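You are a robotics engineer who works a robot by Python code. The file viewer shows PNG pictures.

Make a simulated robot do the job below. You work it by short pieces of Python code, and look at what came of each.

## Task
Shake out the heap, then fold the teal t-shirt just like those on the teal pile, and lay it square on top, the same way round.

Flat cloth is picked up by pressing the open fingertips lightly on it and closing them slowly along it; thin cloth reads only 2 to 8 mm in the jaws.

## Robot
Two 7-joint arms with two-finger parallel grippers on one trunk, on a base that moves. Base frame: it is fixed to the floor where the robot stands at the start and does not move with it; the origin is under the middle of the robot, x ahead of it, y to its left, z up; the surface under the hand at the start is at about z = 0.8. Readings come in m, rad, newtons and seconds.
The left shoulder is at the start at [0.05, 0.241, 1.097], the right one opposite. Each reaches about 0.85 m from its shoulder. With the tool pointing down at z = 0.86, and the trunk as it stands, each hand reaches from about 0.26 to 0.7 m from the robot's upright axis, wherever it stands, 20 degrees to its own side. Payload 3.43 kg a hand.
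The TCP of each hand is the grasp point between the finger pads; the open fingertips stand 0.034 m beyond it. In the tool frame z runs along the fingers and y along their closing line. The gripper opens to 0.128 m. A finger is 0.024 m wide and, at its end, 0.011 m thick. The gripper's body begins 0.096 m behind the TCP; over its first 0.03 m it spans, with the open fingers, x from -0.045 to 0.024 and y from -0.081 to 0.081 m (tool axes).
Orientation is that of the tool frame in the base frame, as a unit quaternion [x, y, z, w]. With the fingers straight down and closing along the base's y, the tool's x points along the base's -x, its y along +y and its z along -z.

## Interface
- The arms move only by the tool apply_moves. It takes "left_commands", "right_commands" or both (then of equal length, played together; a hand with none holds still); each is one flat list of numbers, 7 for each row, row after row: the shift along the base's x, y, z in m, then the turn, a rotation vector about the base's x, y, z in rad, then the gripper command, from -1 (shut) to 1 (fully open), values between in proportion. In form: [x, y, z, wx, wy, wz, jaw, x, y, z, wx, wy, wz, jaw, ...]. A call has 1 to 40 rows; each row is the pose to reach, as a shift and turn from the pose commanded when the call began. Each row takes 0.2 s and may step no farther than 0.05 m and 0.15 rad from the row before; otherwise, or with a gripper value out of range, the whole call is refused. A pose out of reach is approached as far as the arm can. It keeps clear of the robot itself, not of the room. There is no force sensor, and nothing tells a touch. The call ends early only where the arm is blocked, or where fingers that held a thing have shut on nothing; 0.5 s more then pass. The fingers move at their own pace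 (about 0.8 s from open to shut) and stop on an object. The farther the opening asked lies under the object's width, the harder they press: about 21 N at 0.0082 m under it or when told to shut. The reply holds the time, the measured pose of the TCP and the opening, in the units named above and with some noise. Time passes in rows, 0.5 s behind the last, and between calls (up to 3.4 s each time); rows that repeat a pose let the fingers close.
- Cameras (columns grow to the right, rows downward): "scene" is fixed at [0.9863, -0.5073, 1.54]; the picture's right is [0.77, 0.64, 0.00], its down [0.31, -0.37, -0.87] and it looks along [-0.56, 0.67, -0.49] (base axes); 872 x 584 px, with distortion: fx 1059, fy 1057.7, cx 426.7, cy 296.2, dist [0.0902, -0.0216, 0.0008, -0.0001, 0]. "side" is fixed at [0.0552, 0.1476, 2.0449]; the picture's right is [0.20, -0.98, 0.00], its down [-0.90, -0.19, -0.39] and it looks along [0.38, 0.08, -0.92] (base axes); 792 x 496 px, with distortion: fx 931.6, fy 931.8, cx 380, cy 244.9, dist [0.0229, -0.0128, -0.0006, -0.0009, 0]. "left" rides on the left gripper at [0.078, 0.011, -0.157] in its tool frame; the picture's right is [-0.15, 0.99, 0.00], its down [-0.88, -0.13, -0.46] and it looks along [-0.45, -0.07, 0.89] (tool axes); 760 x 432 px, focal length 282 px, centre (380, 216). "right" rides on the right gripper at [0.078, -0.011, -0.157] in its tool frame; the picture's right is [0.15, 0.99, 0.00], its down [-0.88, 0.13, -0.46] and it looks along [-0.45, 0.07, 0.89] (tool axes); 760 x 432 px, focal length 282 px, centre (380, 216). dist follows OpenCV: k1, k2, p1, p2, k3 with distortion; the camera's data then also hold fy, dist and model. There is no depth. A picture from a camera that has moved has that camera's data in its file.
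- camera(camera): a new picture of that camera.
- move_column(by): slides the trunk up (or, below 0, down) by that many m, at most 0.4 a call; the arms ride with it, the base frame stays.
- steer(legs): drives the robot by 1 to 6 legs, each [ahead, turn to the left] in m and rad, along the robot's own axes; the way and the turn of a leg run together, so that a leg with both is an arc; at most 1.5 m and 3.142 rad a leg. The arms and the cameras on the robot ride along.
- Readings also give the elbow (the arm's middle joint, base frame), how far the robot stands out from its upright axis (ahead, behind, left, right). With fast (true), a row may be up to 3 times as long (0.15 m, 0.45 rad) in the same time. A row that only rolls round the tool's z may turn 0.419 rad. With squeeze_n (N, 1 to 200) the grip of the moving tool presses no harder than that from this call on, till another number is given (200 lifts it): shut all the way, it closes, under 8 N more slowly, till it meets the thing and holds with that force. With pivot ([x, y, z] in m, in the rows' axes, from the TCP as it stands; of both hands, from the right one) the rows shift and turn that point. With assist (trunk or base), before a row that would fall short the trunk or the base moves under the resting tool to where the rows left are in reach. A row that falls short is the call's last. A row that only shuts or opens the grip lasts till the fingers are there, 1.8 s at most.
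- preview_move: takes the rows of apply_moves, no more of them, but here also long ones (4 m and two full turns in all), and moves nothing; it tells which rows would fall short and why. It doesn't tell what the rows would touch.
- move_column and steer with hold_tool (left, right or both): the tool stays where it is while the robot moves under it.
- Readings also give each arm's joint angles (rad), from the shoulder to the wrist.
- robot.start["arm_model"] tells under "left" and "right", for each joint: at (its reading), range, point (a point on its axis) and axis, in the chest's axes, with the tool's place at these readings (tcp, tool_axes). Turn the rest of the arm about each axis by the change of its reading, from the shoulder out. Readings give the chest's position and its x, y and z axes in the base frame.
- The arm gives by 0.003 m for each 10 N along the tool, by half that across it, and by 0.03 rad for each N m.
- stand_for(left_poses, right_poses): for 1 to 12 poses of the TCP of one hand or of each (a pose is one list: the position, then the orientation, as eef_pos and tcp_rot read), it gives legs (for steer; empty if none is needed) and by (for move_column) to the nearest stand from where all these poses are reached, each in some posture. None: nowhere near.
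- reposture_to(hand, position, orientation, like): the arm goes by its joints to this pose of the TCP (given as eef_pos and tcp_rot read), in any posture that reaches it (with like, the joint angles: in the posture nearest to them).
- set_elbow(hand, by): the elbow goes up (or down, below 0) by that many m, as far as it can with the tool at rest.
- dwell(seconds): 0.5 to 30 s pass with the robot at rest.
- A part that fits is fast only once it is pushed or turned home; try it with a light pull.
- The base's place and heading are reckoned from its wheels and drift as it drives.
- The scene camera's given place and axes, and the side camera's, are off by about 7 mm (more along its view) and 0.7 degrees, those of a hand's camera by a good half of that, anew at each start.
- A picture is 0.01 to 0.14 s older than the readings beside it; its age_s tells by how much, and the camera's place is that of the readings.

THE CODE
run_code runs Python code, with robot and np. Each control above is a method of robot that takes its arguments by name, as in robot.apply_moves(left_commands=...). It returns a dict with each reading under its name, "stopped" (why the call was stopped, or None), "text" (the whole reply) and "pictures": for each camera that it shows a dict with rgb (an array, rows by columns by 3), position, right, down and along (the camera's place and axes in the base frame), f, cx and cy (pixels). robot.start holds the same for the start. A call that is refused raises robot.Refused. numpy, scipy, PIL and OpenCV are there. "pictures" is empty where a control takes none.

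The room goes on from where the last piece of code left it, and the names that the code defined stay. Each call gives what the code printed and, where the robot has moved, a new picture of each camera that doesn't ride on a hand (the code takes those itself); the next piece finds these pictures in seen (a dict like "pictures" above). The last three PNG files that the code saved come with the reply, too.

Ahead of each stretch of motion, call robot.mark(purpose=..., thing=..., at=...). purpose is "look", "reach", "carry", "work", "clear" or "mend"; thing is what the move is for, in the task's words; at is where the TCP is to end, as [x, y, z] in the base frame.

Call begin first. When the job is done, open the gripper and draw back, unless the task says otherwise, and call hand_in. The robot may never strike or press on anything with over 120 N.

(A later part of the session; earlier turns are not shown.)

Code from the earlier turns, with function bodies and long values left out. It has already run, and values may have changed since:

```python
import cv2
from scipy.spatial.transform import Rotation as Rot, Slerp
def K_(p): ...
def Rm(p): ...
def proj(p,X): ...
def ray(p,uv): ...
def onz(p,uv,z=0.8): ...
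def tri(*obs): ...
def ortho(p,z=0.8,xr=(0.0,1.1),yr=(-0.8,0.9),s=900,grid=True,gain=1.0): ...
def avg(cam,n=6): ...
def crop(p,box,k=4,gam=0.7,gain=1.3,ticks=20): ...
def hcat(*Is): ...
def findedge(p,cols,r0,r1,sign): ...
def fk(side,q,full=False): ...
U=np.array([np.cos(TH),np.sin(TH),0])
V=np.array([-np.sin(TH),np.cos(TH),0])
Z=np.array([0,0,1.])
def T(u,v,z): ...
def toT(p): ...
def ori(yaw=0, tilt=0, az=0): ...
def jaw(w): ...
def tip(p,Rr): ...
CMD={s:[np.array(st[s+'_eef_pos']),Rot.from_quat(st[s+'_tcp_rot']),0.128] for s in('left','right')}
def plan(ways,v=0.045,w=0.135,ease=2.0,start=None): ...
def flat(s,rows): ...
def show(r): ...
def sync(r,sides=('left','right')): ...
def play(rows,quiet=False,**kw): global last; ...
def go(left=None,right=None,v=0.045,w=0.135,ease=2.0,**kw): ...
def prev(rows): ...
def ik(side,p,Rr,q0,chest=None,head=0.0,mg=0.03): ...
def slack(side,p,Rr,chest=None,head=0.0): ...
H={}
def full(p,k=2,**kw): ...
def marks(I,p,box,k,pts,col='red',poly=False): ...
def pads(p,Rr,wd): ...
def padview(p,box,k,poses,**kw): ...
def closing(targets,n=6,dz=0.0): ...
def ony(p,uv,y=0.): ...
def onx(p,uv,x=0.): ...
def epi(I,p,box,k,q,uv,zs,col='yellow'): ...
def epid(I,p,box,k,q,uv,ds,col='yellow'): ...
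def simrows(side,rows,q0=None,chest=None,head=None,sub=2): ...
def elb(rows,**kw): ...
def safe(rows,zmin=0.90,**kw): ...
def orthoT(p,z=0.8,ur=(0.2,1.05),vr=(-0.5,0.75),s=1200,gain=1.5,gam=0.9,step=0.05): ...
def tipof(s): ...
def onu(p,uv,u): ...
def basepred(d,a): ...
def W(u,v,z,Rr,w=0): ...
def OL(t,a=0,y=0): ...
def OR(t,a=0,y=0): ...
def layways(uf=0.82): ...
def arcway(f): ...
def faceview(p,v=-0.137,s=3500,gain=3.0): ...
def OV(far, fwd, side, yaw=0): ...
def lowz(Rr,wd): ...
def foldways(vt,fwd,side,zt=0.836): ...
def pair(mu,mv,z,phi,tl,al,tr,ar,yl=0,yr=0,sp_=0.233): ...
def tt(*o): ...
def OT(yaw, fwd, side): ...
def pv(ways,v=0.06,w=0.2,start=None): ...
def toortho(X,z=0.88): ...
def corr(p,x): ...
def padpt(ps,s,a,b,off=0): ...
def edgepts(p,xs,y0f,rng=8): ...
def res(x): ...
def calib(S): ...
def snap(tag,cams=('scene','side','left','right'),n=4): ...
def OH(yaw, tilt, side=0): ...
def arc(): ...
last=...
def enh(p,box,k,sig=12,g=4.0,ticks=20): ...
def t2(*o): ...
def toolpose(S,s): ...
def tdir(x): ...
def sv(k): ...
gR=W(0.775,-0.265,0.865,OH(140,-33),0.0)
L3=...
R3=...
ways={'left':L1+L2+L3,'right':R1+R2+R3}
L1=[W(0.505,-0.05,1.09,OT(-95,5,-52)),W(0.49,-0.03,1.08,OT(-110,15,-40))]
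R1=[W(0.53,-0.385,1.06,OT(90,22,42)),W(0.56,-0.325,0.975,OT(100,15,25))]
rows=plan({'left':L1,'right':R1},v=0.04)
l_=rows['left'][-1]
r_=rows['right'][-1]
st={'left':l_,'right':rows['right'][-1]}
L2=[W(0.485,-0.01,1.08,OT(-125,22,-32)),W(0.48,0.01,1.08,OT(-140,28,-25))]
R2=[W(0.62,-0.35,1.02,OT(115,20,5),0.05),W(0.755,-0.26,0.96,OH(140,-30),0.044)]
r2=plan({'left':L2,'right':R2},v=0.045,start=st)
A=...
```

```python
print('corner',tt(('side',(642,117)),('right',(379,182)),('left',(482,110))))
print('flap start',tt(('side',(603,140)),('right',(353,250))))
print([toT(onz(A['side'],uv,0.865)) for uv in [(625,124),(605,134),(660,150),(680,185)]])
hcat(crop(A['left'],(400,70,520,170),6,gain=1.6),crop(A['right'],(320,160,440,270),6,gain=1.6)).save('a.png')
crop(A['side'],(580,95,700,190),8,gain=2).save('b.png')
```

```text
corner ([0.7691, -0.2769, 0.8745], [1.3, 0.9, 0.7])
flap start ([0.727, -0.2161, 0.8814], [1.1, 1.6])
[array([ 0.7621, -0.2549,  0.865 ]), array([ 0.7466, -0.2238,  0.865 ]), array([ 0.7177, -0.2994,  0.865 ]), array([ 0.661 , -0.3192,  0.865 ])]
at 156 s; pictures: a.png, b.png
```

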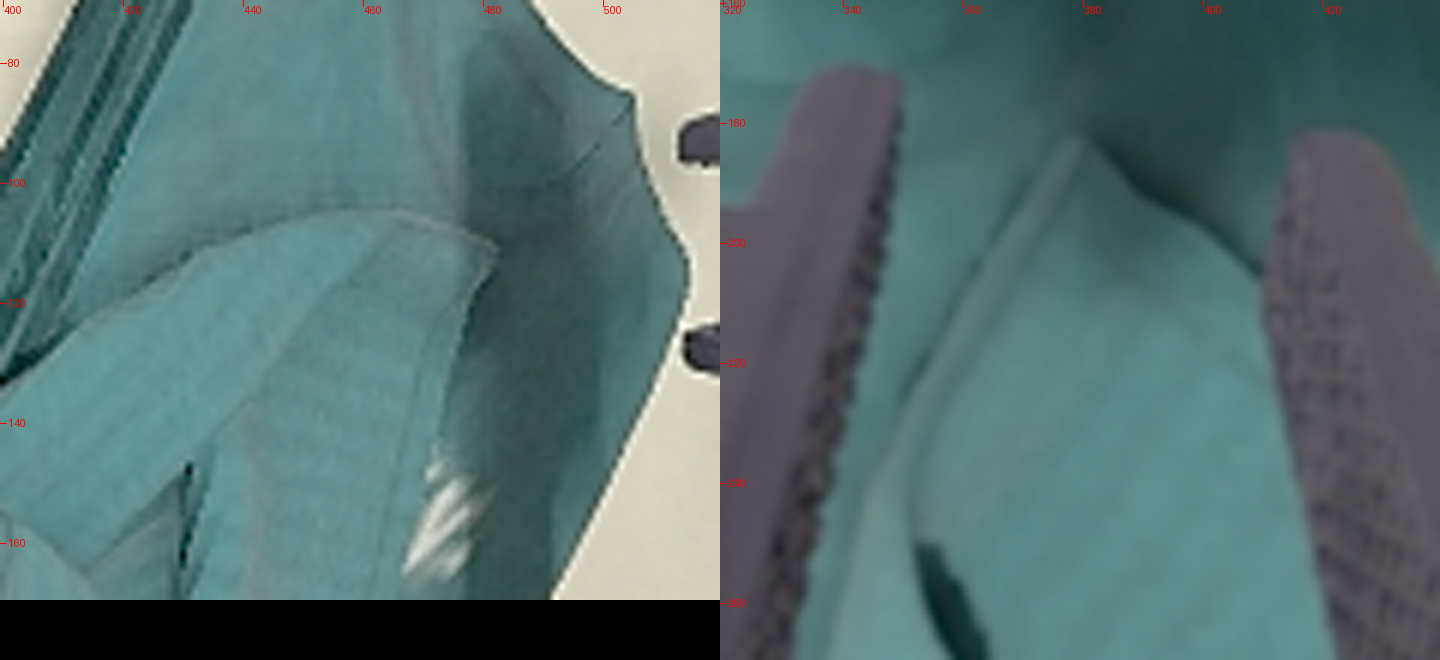

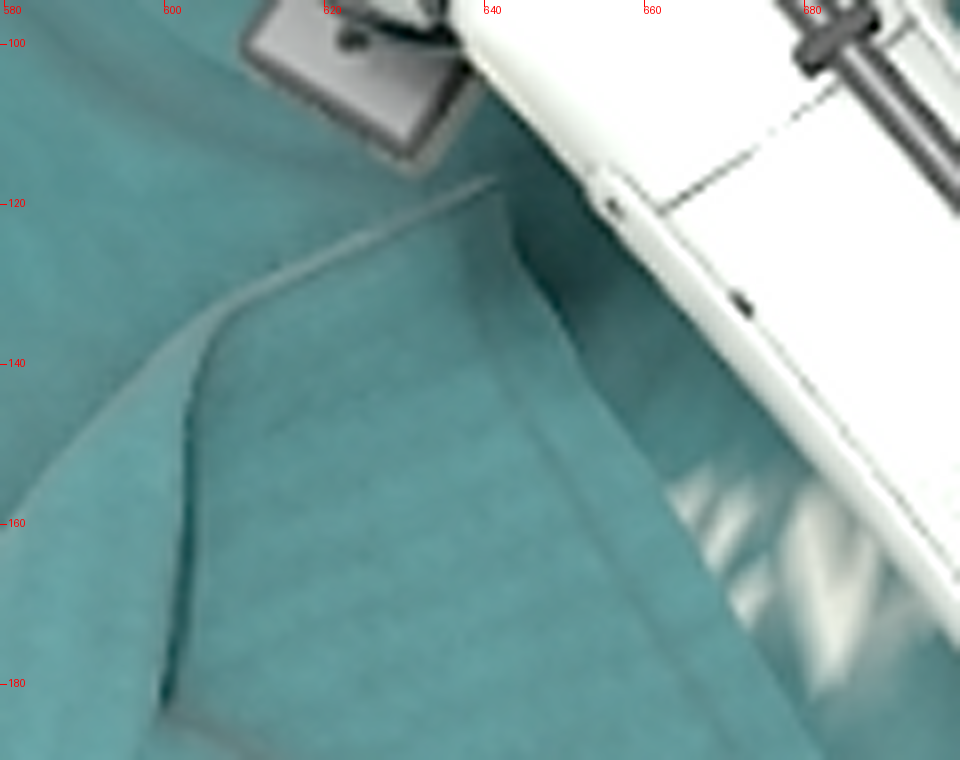

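```python
def patch(p,u0,v0,z,r=0.025,n=50):
    us=np.linspace(u0-r,u0+r,n); vs=np.linspace(v0-r,v0+r,n); Uu,Vv=np.meshgrid(us,vs,indexing='ij')
    uv=proj(p,Uu[...,None]*U+Vv[...,None]*V+z*Z).astype(np.float32)
    a=np.log(cv2.remap(np.asarray(p['rgb'],np.float32).mean(2),uv[...,0],uv[...,1],cv2.INTER_LINEAR)+3)
    a=cv2.GaussianBlur(a,(0,0),1.5)-cv2.GaussianBlur(a,(0,0),6); return (a-a.mean())/(a.std()+1e-9)
def sweep(p,q,u0,v0,zs=np.arange(0.82,0.90,0.001),r=0.025):
    c=np.array([(patch(p,u0,v0,z,r)*patch(q,u0,v0,z,r)).mean() for z in zs]); i=c.argmax(); return round(float(zs[i]),3),round(float(c[i]),2)
for uv in [(0.70,-0.335),(0.795,-0.24),(0.81,-0.21),(0.79,-0.27),(0.82,-0.33),(0.86,-0.33),(0.86,-0.19),(0.845,-0.40),(0.83,-0.14)]:
    print(uv,sweep(H['open1']['side'],A['right'],*uv),sweep(H['open1']['side'],A['left'],*uv),sweep(A['left'],A['right'],*uv))
```

```text
(0.7, -0.335) (0.852, 0.71) (0.86, 0.81) (0.861, 0.63)
(0.795, -0.24) (0.844, 0.29) (0.858, 0.14) (0.852, 0.17)
(0.81, -0.21) (0.848, 0.34) (0.858, 0.87) (0.854, 0.32)
(0.79, -0.27) (0.844, 0.21) (0.87, 0.16) (0.878, 0.26)
(0.82, -0.33) (0.847, 0.66) (0.856, 0.5) (0.857, 0.75)
(0.86, -0.33) (0.841, 0.88) (0.85, 0.88) (0.848, 0.79)
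(0.86, -0.19) (0.842, 0.86) (0.849, 0.97) (0.846, 0.79)
(0.845, -0.4) (0.853, 0.71) (0.861, 0.54) (0.864, 0.42)
(0.83, -0.14) (0.841, 0.72) (0.86, 0.74) (0.852, 0.48)
at 156 s; pictures: none, as the robot has not moved
```

```python
Rg=Rot.from_rotvec(-V*np.radians(3))*OH(128,-29)
zc=0.862-lowz(Rg,0.044)
gR=W(0.754,-0.266,zc,Rg,0.044)
print(zc,[np.round([toT(c) for c in q],3).tolist() for q in pads(*gR)])
print(pv({'right':[gR]}))
padview(A['right'],(300,130,460,290),6,[gR],gain=1.6).save('a.png')
padview(A['side'],(580,85,700,190),8,[gR],gain=2).save('b.png')
```

```text
0.8695088811389784 [[[0.765, -0.244, 0.864], [0.778, -0.261, 0.877], [0.786, -0.254, 0.877], [0.774, -0.237, 0.865]], [[0.73, -0.271, 0.862], [0.743, -0.288, 0.875], [0.734, -0.295, 0.874], [0.722, -0.278, 0.862]]]
every row is in reach
at 156 s; pictures: scene, side, a.png, b.png
```

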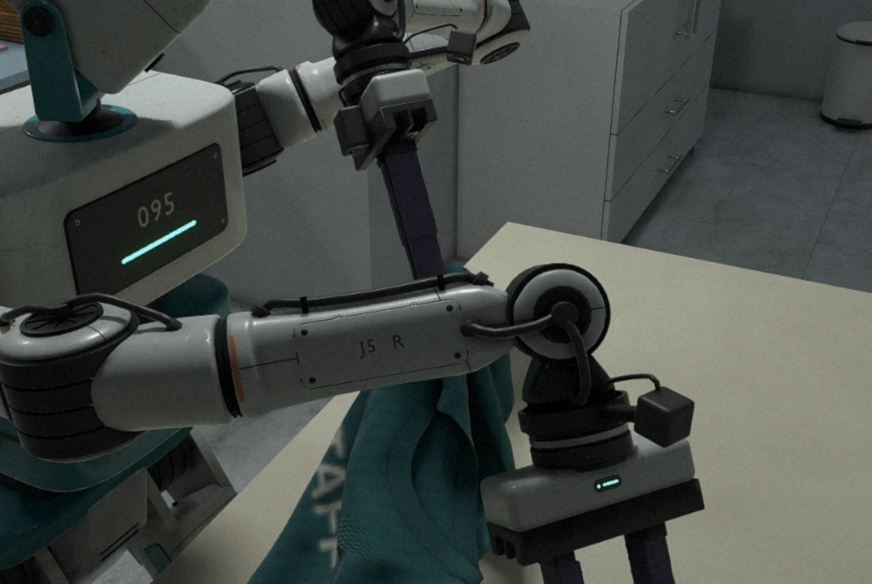

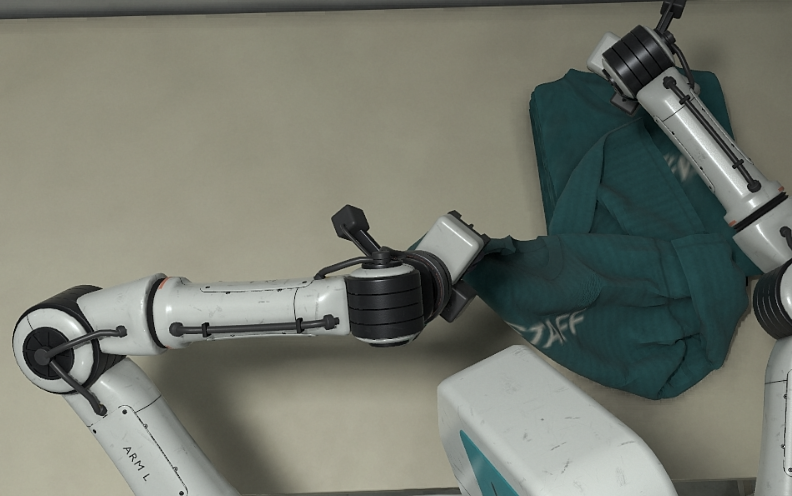

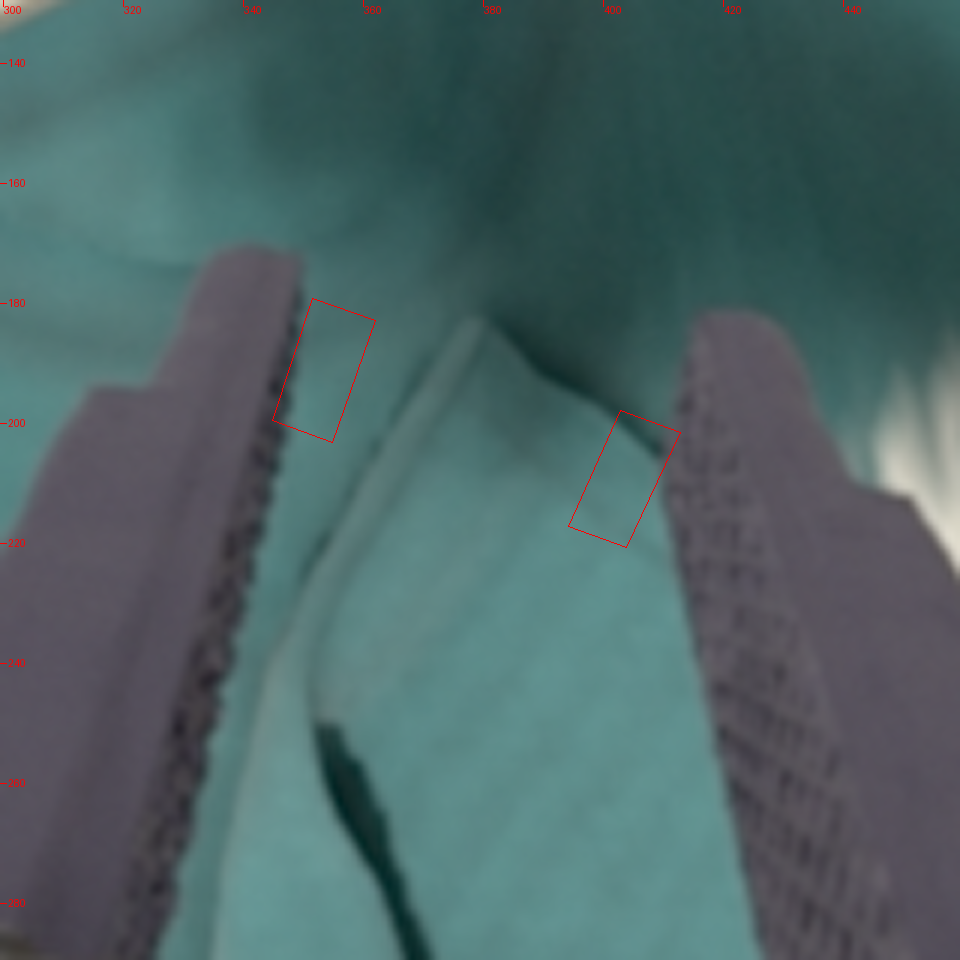

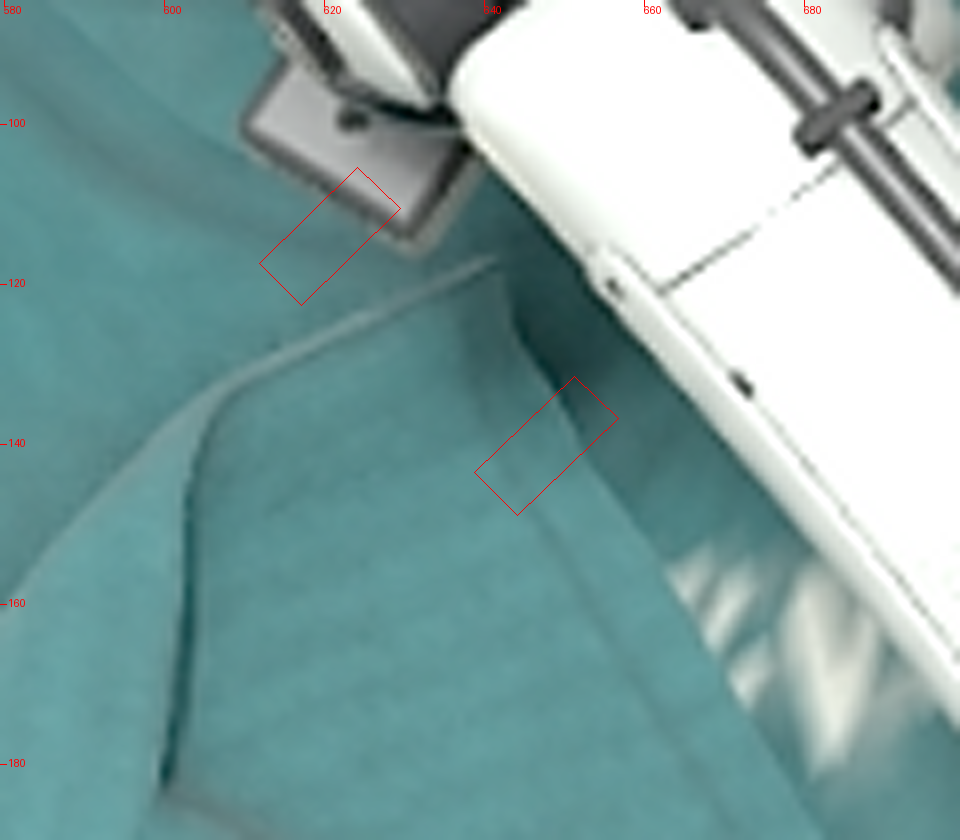

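```python
gR=W(0.752,-0.262,zc,Rg,0.044)
din=-(np.cos(np.radians(38))*U+np.sin(np.radians(38))*V)
rows=plan({'right':[gR]},v=0.035,ease=1.5)
rows['right']+=[[gR[0]+(0.006*din-0.0015*Z)*(i+1)/4,Rg,0.044*(1-(i+1)/4)] for i in range(4)]
robot.mark(purpose='mend',thing='teal t-shirt',at=list(map(float,gR[0])))
if safe(rows):
    r=play(rows)
    if r['right_width']>0.0015:
        go(right=[W(0.735,-0.25,0.94,Rg)],v=0.035)
    A=snap('g8')
    crop(A['side'],(400,0,792,400),3,gain=1.8).save('a.png'); full(A['left'],2,gain=1.5).save('b.png'); full(A['right'],2,gain=1.5).save('c.png')
```

```text
right elbow zmin 1.109 wrist zmin 1.100 elbow end [ 0.46  -0.211  1.109] err 0.0003 q [ 1.62  0.19 -1.67  0.87  1.13 -1.47 -1.59]
8 rows: every row is in reach
t=158.0 stopped=None
 left: [0.4451, 0.1333, 1.1071] T[0.4641 0.0231 1.1071] err [-0.0001  0.0004 -0.0001] 0.002 w=0.0034 q=[2.019, 0.712, -1.297, 2.159, 1.662, -1.44, -0.723]
 right: [0.7746, -0.0698, 0.8973] T[ 0.7355 -0.2528  0.8973] err [-0.0001 -0.0001  0.0001] 0.006 w=0.0034 q=[1.618, 0.195, -1.677, 0.873, 1.127, -1.466, -1.578]
 chest [0.059, 0.0051, 1.0978] base [0.0563, 0.0037, 0.171]
t=159.2 stopped=None
 left: [0.4452, 0.1334, 1.1071] T[0.4642 0.0232 1.1071] err [ 0.      0.0005 -0.0001] 0.002 w=0.0034 q=[2.021, 0.712, -1.297, 2.157, 1.663, -1.44, -0.723]
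 right: [0.7583, -0.0578, 0.9686] T[ 0.7225 -0.2373  0.9686] err [-0.0007 -0.0004 -0.0006] 0.003 w=0.0034 q=[1.744, 0.188, -1.653, 0.915, 1.194, -1.587, -1.59]
 chest [0.0592, 0.0052, 1.0973] base [0.0563, 0.0037, 0.171]
at 159 s; pictures: scene, side, a.png, b.png, c.png
```

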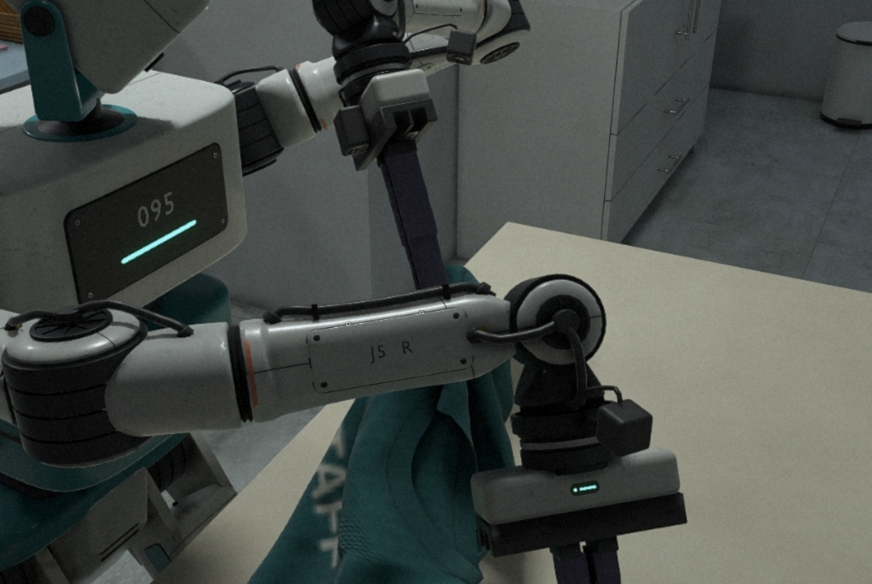

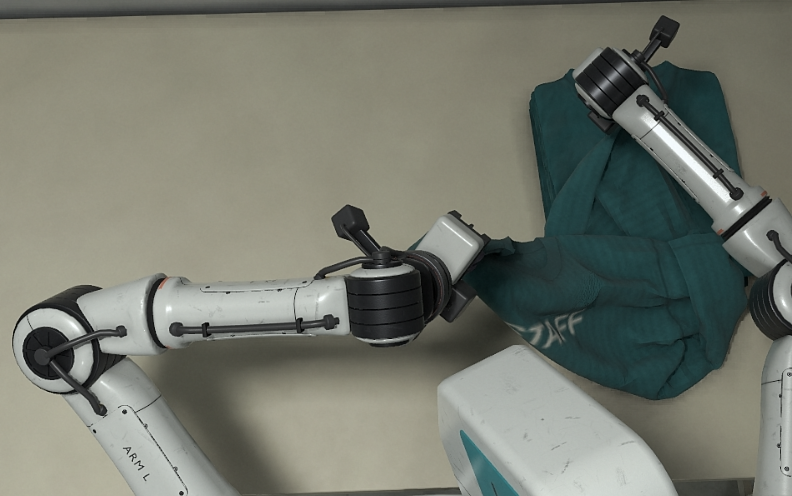

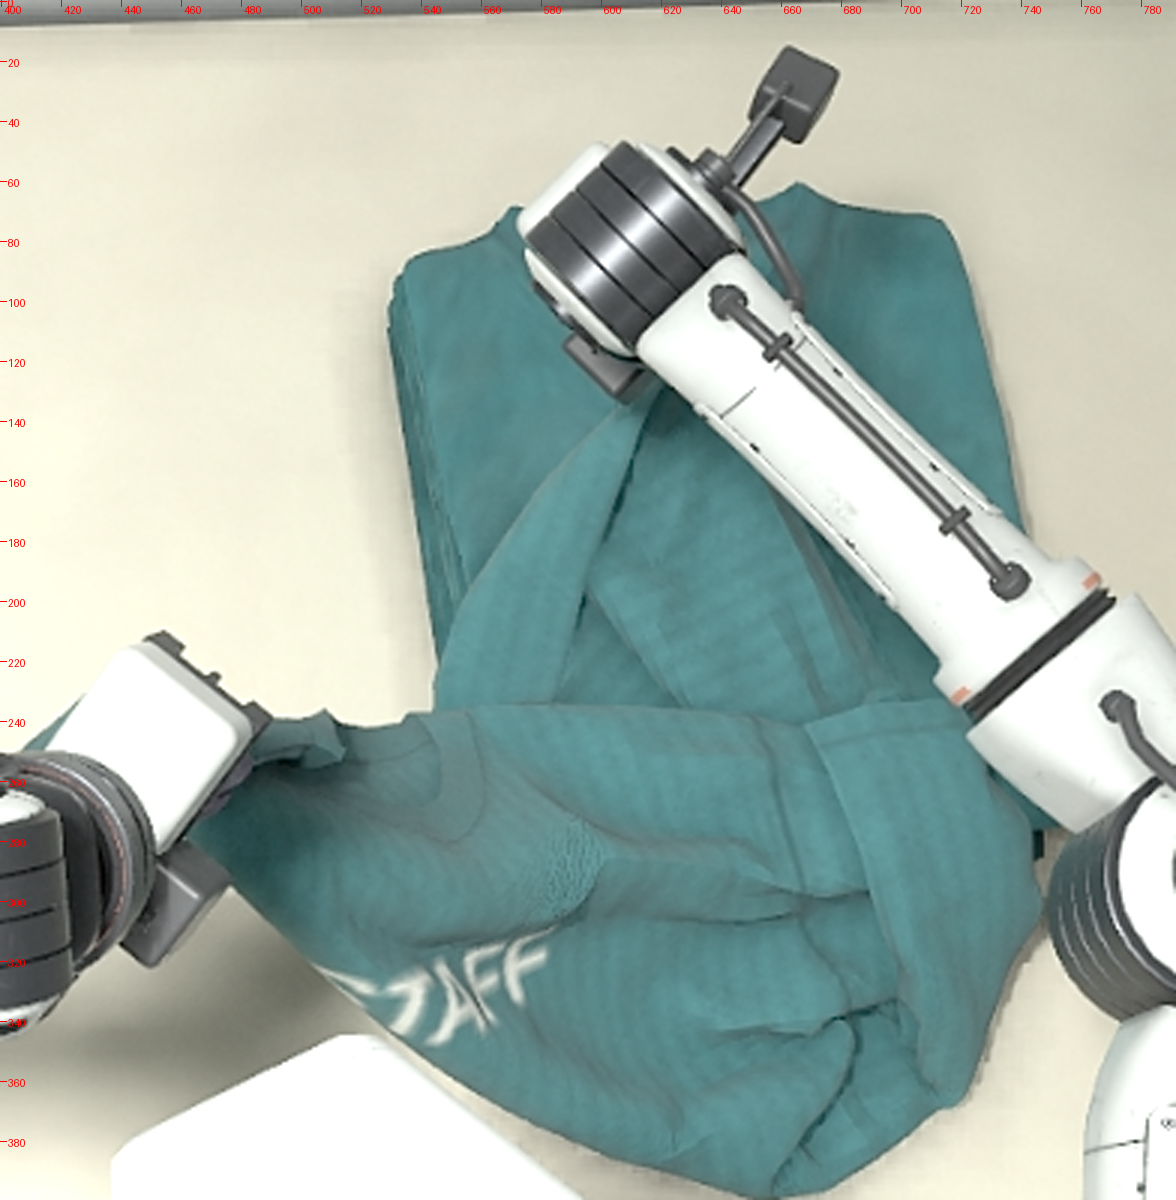

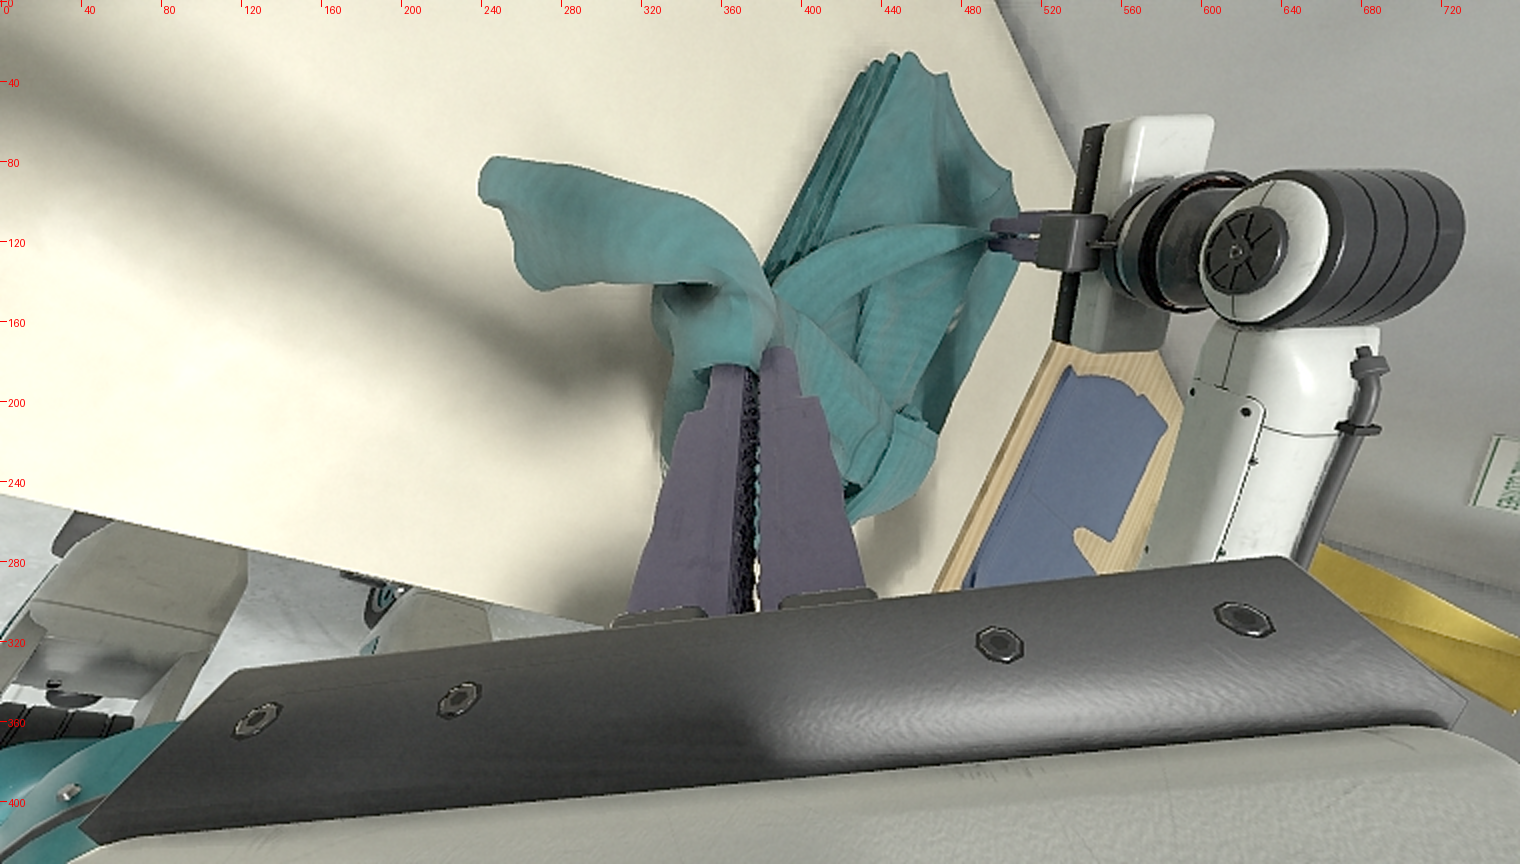

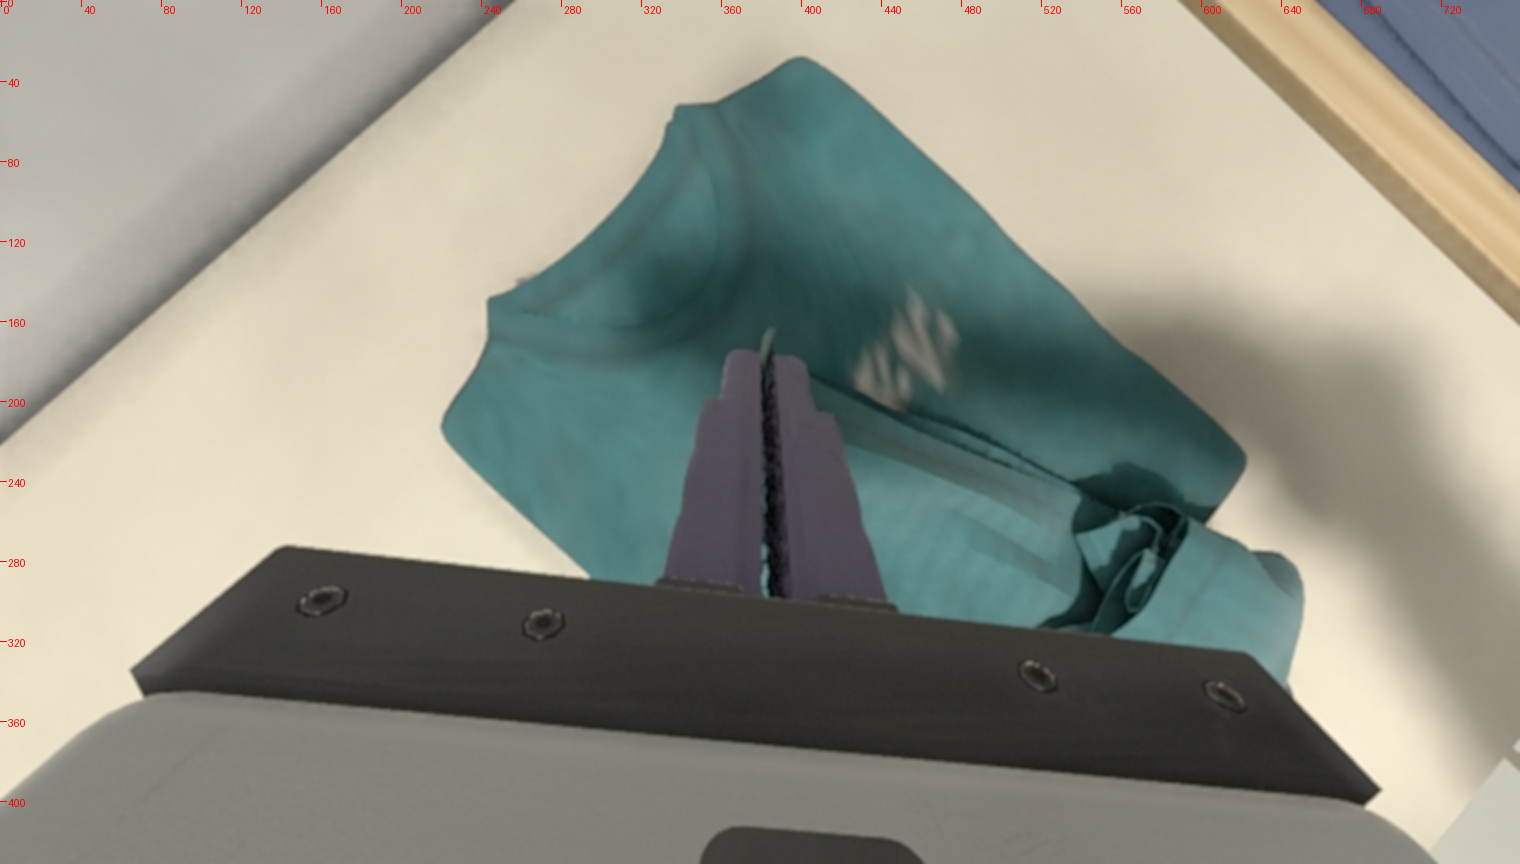

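```python
def FKW(s,q):
    P,Tm,pts,axs=fk(s,np.array(q,float),True); Rh=Rot.from_euler('z',last['robot x, y, heading'][2]); ch=np.array(last['chest position'])
    Rr=Rh*Rot.from_matrix(Tm); p=Rh.apply(P)+ch
    return p,Rr,p+0.034*Rr.as_matrix()[:,2],Rh.apply(pts[3])+ch,Rh.apply(pts[5])+ch
def descr(s,q):
    p,Rr,t,e,w=FKW(s,q); M=Rr.as_matrix(); return f"tip {np.round(toT(t),3)} dir {tdir(M[:,2])} cam {tdir(M[:,0])} elbow {np.round(toT(e),2)} wrist {np.round(toT(w),2)}"
qa=np.array(last['left_joint angles']); print(descr('left',qa))
def ikflip(s,pose,q0):
    return simrows(s,[pose]*6,q0=q0)[-1]
for name,ps in (('B',W(0.56,0.33,1.30,OT(90,65,10))),('spread',W(0.46,0.50,1.45,OT(90,78,10))),('lay',W(0.82,0.53,0.845,OT(90,41,20)))):
    o=ikflip('left',ps,[1.9,0.7,-1.3,1.8,-2.0,0.9,-1.2]); print(name,np.round(o[0],2),o[3],descr('left',o[0]))
    if name=='B': qb=o[0]
for t in np.linspace(0,1,11): print(round(t,1),descr('left',qa+(qb-qa)*t))
```

```text
tip [0.48  0.011 1.08 ] dir [0.47, -0.38, -0.8] cam [0.68, 0.73, 0.05] elbow [0.36 0.4  1.21] wrist [0.35 0.11 1.3 ]
B [ 2.28  1.18 -1.18  1.94 -1.82  1.72 -0.98] 0.0002658811780235335 tip [0.56 0.33 1.3 ] dir [0.91, 0.07, -0.42] cam [-0.0, -0.98, -0.17] elbow [0.24 0.5  1.19] wrist [0.32 0.31 1.41]
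spread [ 2.57  1.22 -0.97  1.41 -1.84  1.82 -1.62] 0.00018786626458014078 tip [0.46 0.5  1.45] dir [0.98, 0.04, -0.2] cam [-0.0, -0.98, -0.17] elbow [0.2  0.51 1.21] wrist [0.2  0.49 1.51]
lay [ 1.45  0.92 -1.58  0.87 -1.97  0.75 -1.48] 0.000192681671084261 tip [0.82  0.53  0.845] dir [0.66, 0.26, -0.71] cam [-0.0, -0.94, -0.34] elbow [0.34 0.45 1.07] wrist [0.64 0.46 1.04]
0.0 tip [0.48  0.011 1.08 ] dir [0.47, -0.38, -0.8] cam [0.68, 0.73, 0.05] elbow [0.36 0.4  1.21] wrist [0.35 0.11 1.3 ]
0.1 tip [ 0.543 -0.032  1.199] dir [0.69, -0.59, -0.41] cam [0.69, 0.71, 0.13] elbow [0.35 0.41 1.21] wrist [0.36 0.13 1.31]
0.2 tip [ 0.548 -0.046  1.333] dir [0.71, -0.71, 0.03] cam [0.66, 0.67, 0.33] elbow [0.34 0.42 1.21] wrist [0.36 0.15 1.32]
0.3 tip [ 0.497 -0.045  1.437] dir [0.52, -0.77, 0.37] cam [0.51, 0.63, 0.59] elbow [0.33 0.44 1.21] wrist [0.36 0.16 1.34]
0.4 tip [ 0.421 -0.044  1.482] dir [0.24, -0.84, 0.49] cam [0.22, 0.54, 0.82] elbow [0.31 0.45 1.21] wrist [0.36 0.18 1.35]
0.5 tip [ 0.362 -0.048  1.464] dir [0.03, -0.93, 0.37] cam [-0.17, 0.36, 0.92] elbow [0.3  0.46 1.21] wrist [0.35 0.2  1.36]
0.6 tip [ 0.352 -0.045  1.405] dir [0.02, -0.99, 0.11] cam [-0.54, 0.09, 0.84] elbow [0.29 0.47 1.21] wrist [0.35 0.22 1.38]
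0.7 tip [ 0.398 -0.016  1.34 ] dir [0.21, -0.96, -0.17] cam [-0.75, -0.27, 0.6] elbow [0.28 0.48 1.21] wrist [0.34 0.24 1.39]
0.8 tip [0.476 0.058 1.296] dir [0.52, -0.77, -0.37] cam [-0.72, -0.63, 0.29] elbow [0.27 0.48 1.2 ] wrist [0.33 0.27 1.4 ]
0.9 tip [0.543 0.18  1.287] dir [0.81, -0.4, -0.44] cam [-0.44, -0.9, 0.01] elbow [0.25 0.49 1.2 ] wrist [0.33 0.29 1.4 ]
1.0 tip [0.56 0.33 1.3 ] dir [0.91, 0.07, -0.42] cam [-0.0, -0.98, -0.17] elbow [0.24 0.5  1.19] wrist [0.32 0.31 1.41]
at 159 s; pictures: none, as the robot has not moved
```

```python
from scipy.interpolate import PchipInterpolator as PI
def wristpath(tk,tips,tw,wr,N):
    ft=PI(tk,np.array([T(*x) for x in tips])); fw=PI(tw,np.array(wr)); q=np.array(last['left_joint angles'],float); out=[]
    for t in np.linspace(0,1,N+1)[1:]:
        q[4:]=fw(t); tgt=ft(t)
        for it in range(30):
            e=tgt-FKW('left',q)[2]
            if np.linalg.norm(e)<1e-4: break
            J=np.array([(FKW('left',q+np.eye(7)[j]*1e-4)[2]-FKW('left',q)[2])/1e-4 for j in range(4)]).T
            q[:4]+=0.7*J.T@np.linalg.solve(J@J.T+1e-4*np.eye(3),e)
        out.append(q.copy())
    return out
Q=wristpath([0,0.25,0.55,0.8,1],[(0.48,0.011,1.08),(0.60,0.12,1.24),(0.68,0.28,1.39),(0.63,0.40,1.44),(0.52,0.46,1.44)],
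            [0,0.25,0.42,0.6,0.72,1],[qa[4:],(1.2,-0.7,-0.9),(-0.3,-0.45,-0.45),(-1.7,-0.3,-0.35),(-1.85,0,-0.75),(-1.9,1.25,-1.35)],200)
poses=[FKW('left',q)[:2] for q in Q]
c=np.r_[0,np.cumsum([max(np.linalg.norm(b[0]-a[0])/0.045,(b[1]*a[1].inv()).magnitude()/0.14) for a,b in zip([CMD['left'][:2]]+poses[:-1],poses)])]
N=int(np.ceil(c[-1]*1.12)); idx=np.searchsorted(c[1:],np.linspace(0,c[-1],N+1)[1:]-1e-9)
rowsL=[[poses[i][0],poses[i][1],0.0] for i in idx]; print(N)
o=simrows('left',rowsL)
for k,i in enumerate(idx):
    if k%2==0 or k==N-1: print(k,np.round(Q[i],2),np.round(o[k][0],2),round(o[k][3],3),descr('left',Q[i]))
```

```text
39
0 [ 2.05  0.85 -1.32  2.18  1.65 -1.31 -0.79] [ 1.99  0.84 -1.25  2.18  1.63 -1.35 -0.78] 0.0 tip [0.5   0.025 1.104] dir [0.52, -0.46, -0.72] cam [0.67, 0.74, 0.01] elbow [0.33 0.43 1.2 ] wrist [0.36 0.15 1.3 ]
2 [ 2.06  1.04 -1.35  2.21  1.58 -1.09 -0.86] [ 1.92  1.02 -1.19  2.21  1.54 -1.17 -0.86] 0.0 tip [0.535 0.052 1.148] dir [0.63, -0.57, -0.53] cam [0.66, 0.75, -0.02] elbow [0.29 0.47 1.18] wrist [0.37 0.2  1.29]
4 [ 2.05  1.19 -1.39  2.22  1.42 -0.87 -0.9 ] [ 1.85  1.16 -1.16  2.22  1.39 -0.95 -0.91] 0.0 tip [0.571 0.084 1.196] dir [0.74, -0.6, -0.31] cam [0.63, 0.78, 0.01] elbow [0.26 0.5  1.16] wrist [0.37 0.25 1.28]
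6 [ 2.03  1.28 -1.41  2.21  1.2  -0.7  -0.9 ] [ 1.8   1.25 -1.15  2.21  1.2  -0.77 -0.94] 0.0 tip [0.6  0.12 1.24] dir [0.82, -0.56, -0.11] cam [0.57, 0.81, 0.12] elbow [0.24 0.51 1.15] wrist [0.38 0.27 1.27]
8 [ 2.    1.32 -1.44  2.22  0.85 -0.6  -0.8 ] [ 1.74  1.3  -1.15  2.22  0.88 -0.66 -0.88] 0.0 tip [0.618 0.148 1.272] dir [0.87, -0.49, 0.07] cam [0.46, 0.85, 0.26] elbow [0.23 0.52 1.14] wrist [0.38 0.28 1.25]
10 [ 1.96  1.34 -1.48  2.21  0.4  -0.54 -0.64] [ 1.64  1.31 -1.13  2.21  0.48 -0.57 -0.78] 0.0 tip [0.632 0.173 1.298] dir [0.87, -0.43, 0.24] cam [0.3, 0.86, 0.42] elbow [0.23 0.52 1.13] wrist [0.4  0.29 1.23]
12 [ 1.93  1.34 -1.52  2.16  0.03 -0.49 -0.52] [ 1.54  1.31 -1.09  2.16  0.16 -0.5  -0.73] 0.0 tip [0.643 0.192 1.317] dir [0.85, -0.39, 0.37] cam [0.15, 0.83, 0.54] elbow [0.23 0.52 1.13] wrist [0.42 0.3  1.22]
14 [ 1.9   1.33 -1.54  2.08 -0.34 -0.44 -0.45] [ 1.46  1.3  -1.04  2.08 -0.15 -0.42 -0.72] 0.0 tip [0.655 0.215 1.339] dir [0.8, -0.37, 0.47] cam [-0.06, 0.73, 0.68] elbow [0.23 0.52 1.13] wrist [0.44 0.31 1.21]
16 [ 1.89  1.33 -1.55  2.   -0.61 -0.42 -0.42] [ 1.4   1.28 -0.98  2.   -0.4  -0.35 -0.74] 0.0 tip [0.662 0.231 1.354] dir [0.77, -0.36, 0.53] cam [-0.24, 0.6, 0.76] elbow [0.24 0.52 1.13] wrist [0.46 0.33 1.21]
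18 [ 1.89  1.32 -1.56  1.93 -0.86 -0.4  -0.4 ] [ 1.34  1.27 -0.92  1.93 -0.63 -0.29 -0.76] 0.0 tip [0.668 0.245 1.365] dir [0.73, -0.37, 0.57] cam [-0.39, 0.45, 0.8] elbow [0.24 0.52 1.13] wrist [0.47 0.34 1.21]
20 [ 1.88  1.31 -1.56  1.84 -1.14 -0.38 -0.38] [ 1.25  1.23 -0.79  1.84 -0.93 -0.2  -0.75] 0.0 tip [0.674 0.26  1.377] dir [0.7, -0.38, 0.6] cam [-0.56, 0.24, 0.8] elbow [0.24 0.52 1.13] wrist [0.48 0.36 1.21]
22 [ 1.89  1.31 -1.55  1.76 -1.39 -0.36 -0.36] [ 1.1   1.14 -0.54  1.76 -1.29 -0.05 -0.72] 0.0 tip [0.679 0.275 1.387] dir [0.68, -0.4, 0.61] cam [-0.66, 0.02, 0.75] elbow [0.24 0.51 1.13] wrist [0.5  0.38 1.22]
24 [ 1.9   1.31 -1.54  1.69 -1.61 -0.33 -0.35] [ 0.98  0.96 -0.22  1.69 -1.37  0.21 -1.02] 0.0 tip [0.682 0.292 1.397] dir [0.67, -0.41, 0.61] cam [-0.72, -0.19, 0.67] elbow [0.24 0.52 1.13] wrist [0.5  0.4  1.23]
26 [ 1.94  1.35 -1.51  1.66 -1.76 -0.24 -0.41] [ 1.02  1.01 -0.19  1.66 -1.42  0.27 -1.16] 0.0 tip [0.678 0.324 1.414] dir [0.7, -0.39, 0.6] cam [-0.71, -0.41, 0.57] elbow [0.23 0.52 1.13] wrist [0.49 0.43 1.25]
28 [ 1.97  1.38 -1.47  1.67 -1.82 -0.14 -0.58] [ 1.05  1.1  -0.23  1.67 -1.54  0.28 -1.19] 0.0 tip [0.67  0.345 1.424] dir [0.74, -0.36, 0.57] cam [-0.64, -0.62, 0.45] elbow [0.22 0.52 1.13] wrist [0.47 0.44 1.27]
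30 [ 2.01  1.43 -1.43  1.69 -1.85  0.   -0.75] [ 1.09  1.21 -0.25  1.69 -1.7   0.31 -1.16] 0.0 tip [0.657 0.367 1.433] dir [0.79, -0.31, 0.53] cam [-0.53, -0.78, 0.32] elbow [0.2  0.53 1.13] wrist [0.44 0.45 1.29]
32 [ 2.08  1.49 -1.37  1.74 -1.87  0.22 -0.92] [ 1.12  1.33 -0.25  1.74 -1.86  0.43 -1.11] 0.0 tip [0.635 0.395 1.44 ] dir [0.85, -0.24, 0.46] cam [-0.37, -0.91, 0.2] elbow [0.18 0.53 1.12] wrist [0.41 0.46 1.31]
34 [ 2.15  1.53 -1.3   1.8  -1.89  0.48 -1.08] [ 1.19  1.43 -0.25  1.8  -1.91  0.6  -1.15] 0.0 tip [0.61  0.416 1.44 ] dir [0.91, -0.16, 0.37] cam [-0.2, -0.98, 0.06] elbow [0.17 0.53 1.12] wrist [0.36 0.46 1.34]
36 [ 2.24  1.54 -1.21  1.85 -1.9   0.84 -1.23] [ 1.36  1.46 -0.25  1.85 -1.94  0.93 -1.27] 0.0 tip [0.569 0.44  1.44 ] dir [0.97, -0.05, 0.25] cam [-0.03, -1.0, -0.09] elbow [0.17 0.54 1.12] wrist [0.31 0.45 1.37]
38 [ 2.36  1.48 -1.1   1.84 -1.9   1.25 -1.35] [ 1.68  1.35 -0.3   1.84 -2.01  1.41 -1.41] 0.0 tip [0.52 0.46 1.44] dir [0.99, 0.07, 0.1] cam [0.09, -0.98, -0.19] elbow [0.17 0.53 1.14] wrist [0.25 0.44 1.41]
at 159 s; pictures: none, as the robot has not moved
```

```python
import linecache
Rw=[W(0.715,-0.21,1.10,OT(118,42,-15)),W(0.67,-0.15,1.28,OT(104,64,-5)),W(0.60,-0.10,1.41,OT(94,80,8)),W(0.54,-0.08,1.44,OT(90,80,0)*Rot.identity())]
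# final right pose: fingers forward and a little to the left, camera on the right
Rend=Rot.from_rotvec(Z*np.radians(18))*OT(90,80,0)
Rw=[W(0.715,-0.21,1.10,OT(118,42,-15)),W(0.67,-0.15,1.28,OT(104,64,-5)),W(0.60,-0.10,1.41,Rot.from_rotvec(Z*np.radians(10))*OT(94,77,0)),W(0.53,-0.08,1.44,Rend)]
def resample(s,ways,N,start=None):
    rr=plan({s:ways},v=0.004,w=0.015,ease=1,start=start)[s]
    f=np.linspace(0,1,N+1)[1:]; f=0.65*f+0.35*(3*f**2-2*f**3)
    return [rr[min(len(rr)-1,int(round(x*len(rr)))-1 if x*len(rr)>=1 else 0)] for x in f]
rowsR=resample('right',Rw,30)+[Rw[-1]]*(len(rowsL)-30)
rows={'left':rowsL,'right':rowsR}
print([round(float(np.linalg.norm(a[0]+0.034*a[1].as_matrix()[:,2]-b[0]-0.034*b[1].as_matrix()[:,2])),3) for a,b in zip(rowsL,rowsR)])
print(safe(rows))
```

```text
[0.39, 0.388, 0.388, 0.391, 0.397, 0.401, 0.409, 0.412, 0.414, 0.413, 0.413, 0.41, 0.406, 0.404, 0.404, 0.4, 0.396, 0.395, 0.389, 0.389, 0.388, 0.388, 0.39, 0.393, 0.401, 0.417, 0.428, 0.437, 0.446, 0.455, 0.465, 0.477, 0.486, 0.495, 0.503, 0.512, 0.522, 0.53, 0.54]
left elbow zmin 1.013 wrist zmin 1.211 elbow end [0.087 0.56  1.124] err 0.0003 q [ 1.68  1.35 -0.3   1.84 -2.01  1.41 -1.41]
right elbow zmin 1.154 wrist zmin 1.182 elbow end [ 0.374 -0.312  1.294] err 0.0003 q [ 2.29  0.47 -1.    1.66  1.21 -1.51 -0.67]
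39 rows: every row is in reach
True
at 159 s; pictures: scene, side
```

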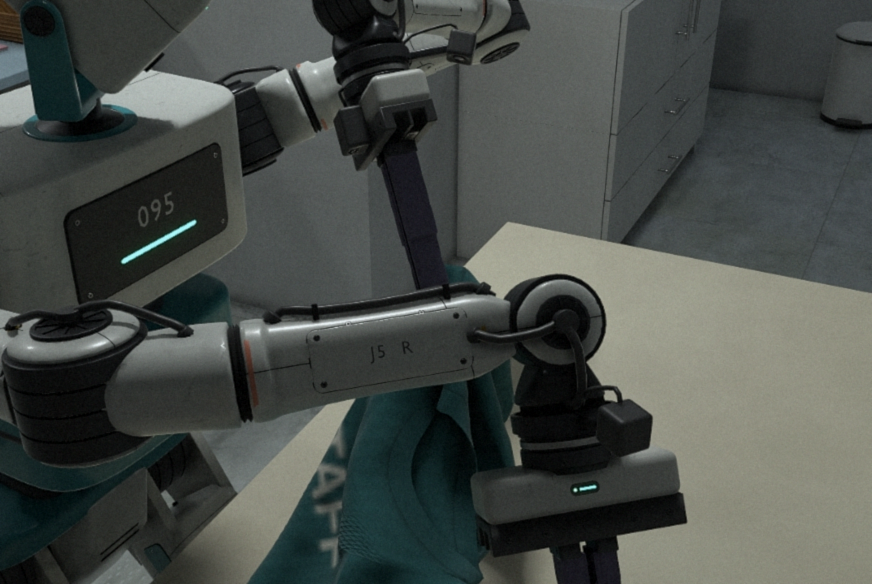

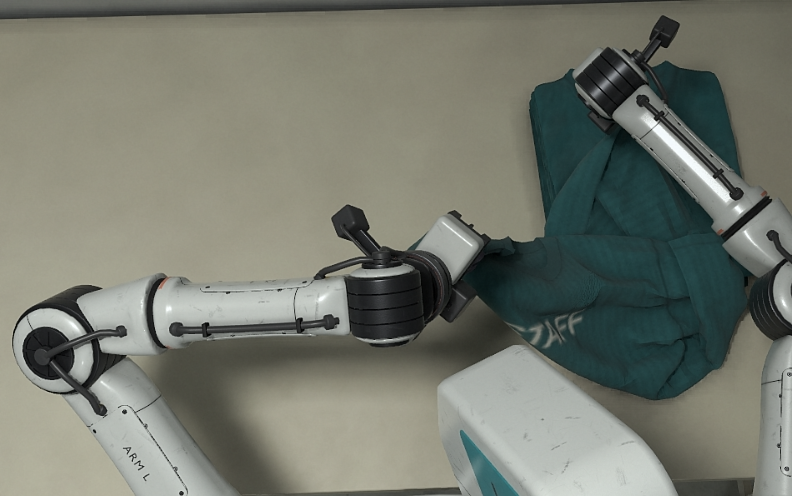

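```python
robot.mark(purpose='mend',thing='teal t-shirt',at=list(map(float,rowsL[-1][0])))
play(rows); A=snap('spread2')
full(A['left'],2,gain=1.5).save('b.png'); full(A['right'],2,gain=1.5).save('c.png')
```

```text
t=168.0 stopped=None
 left: [0.3621, 0.5608, 1.4366] T[0.4856 0.4581 1.4366] err [-0.0008  0.0003  0.0002] 0.007 w=0.0034 q=[1.674, 1.344, -0.286, 1.847, -2.012, 1.41, -1.419]
 right: [0.5047, 0.0302, 1.4453] T[ 0.4973 -0.0912  1.4453] err [-0.0006 -0.0011 -0.0006] 0.002 w=0.0 q=[2.295, 0.473, -1.0, 1.669, 1.215, -1.506, -0.668]
 chest [0.0591, 0.0052, 1.0971] base [0.0563, 0.0037, 0.171]
at 169 s; pictures: scene, side, b.png, c.png
```

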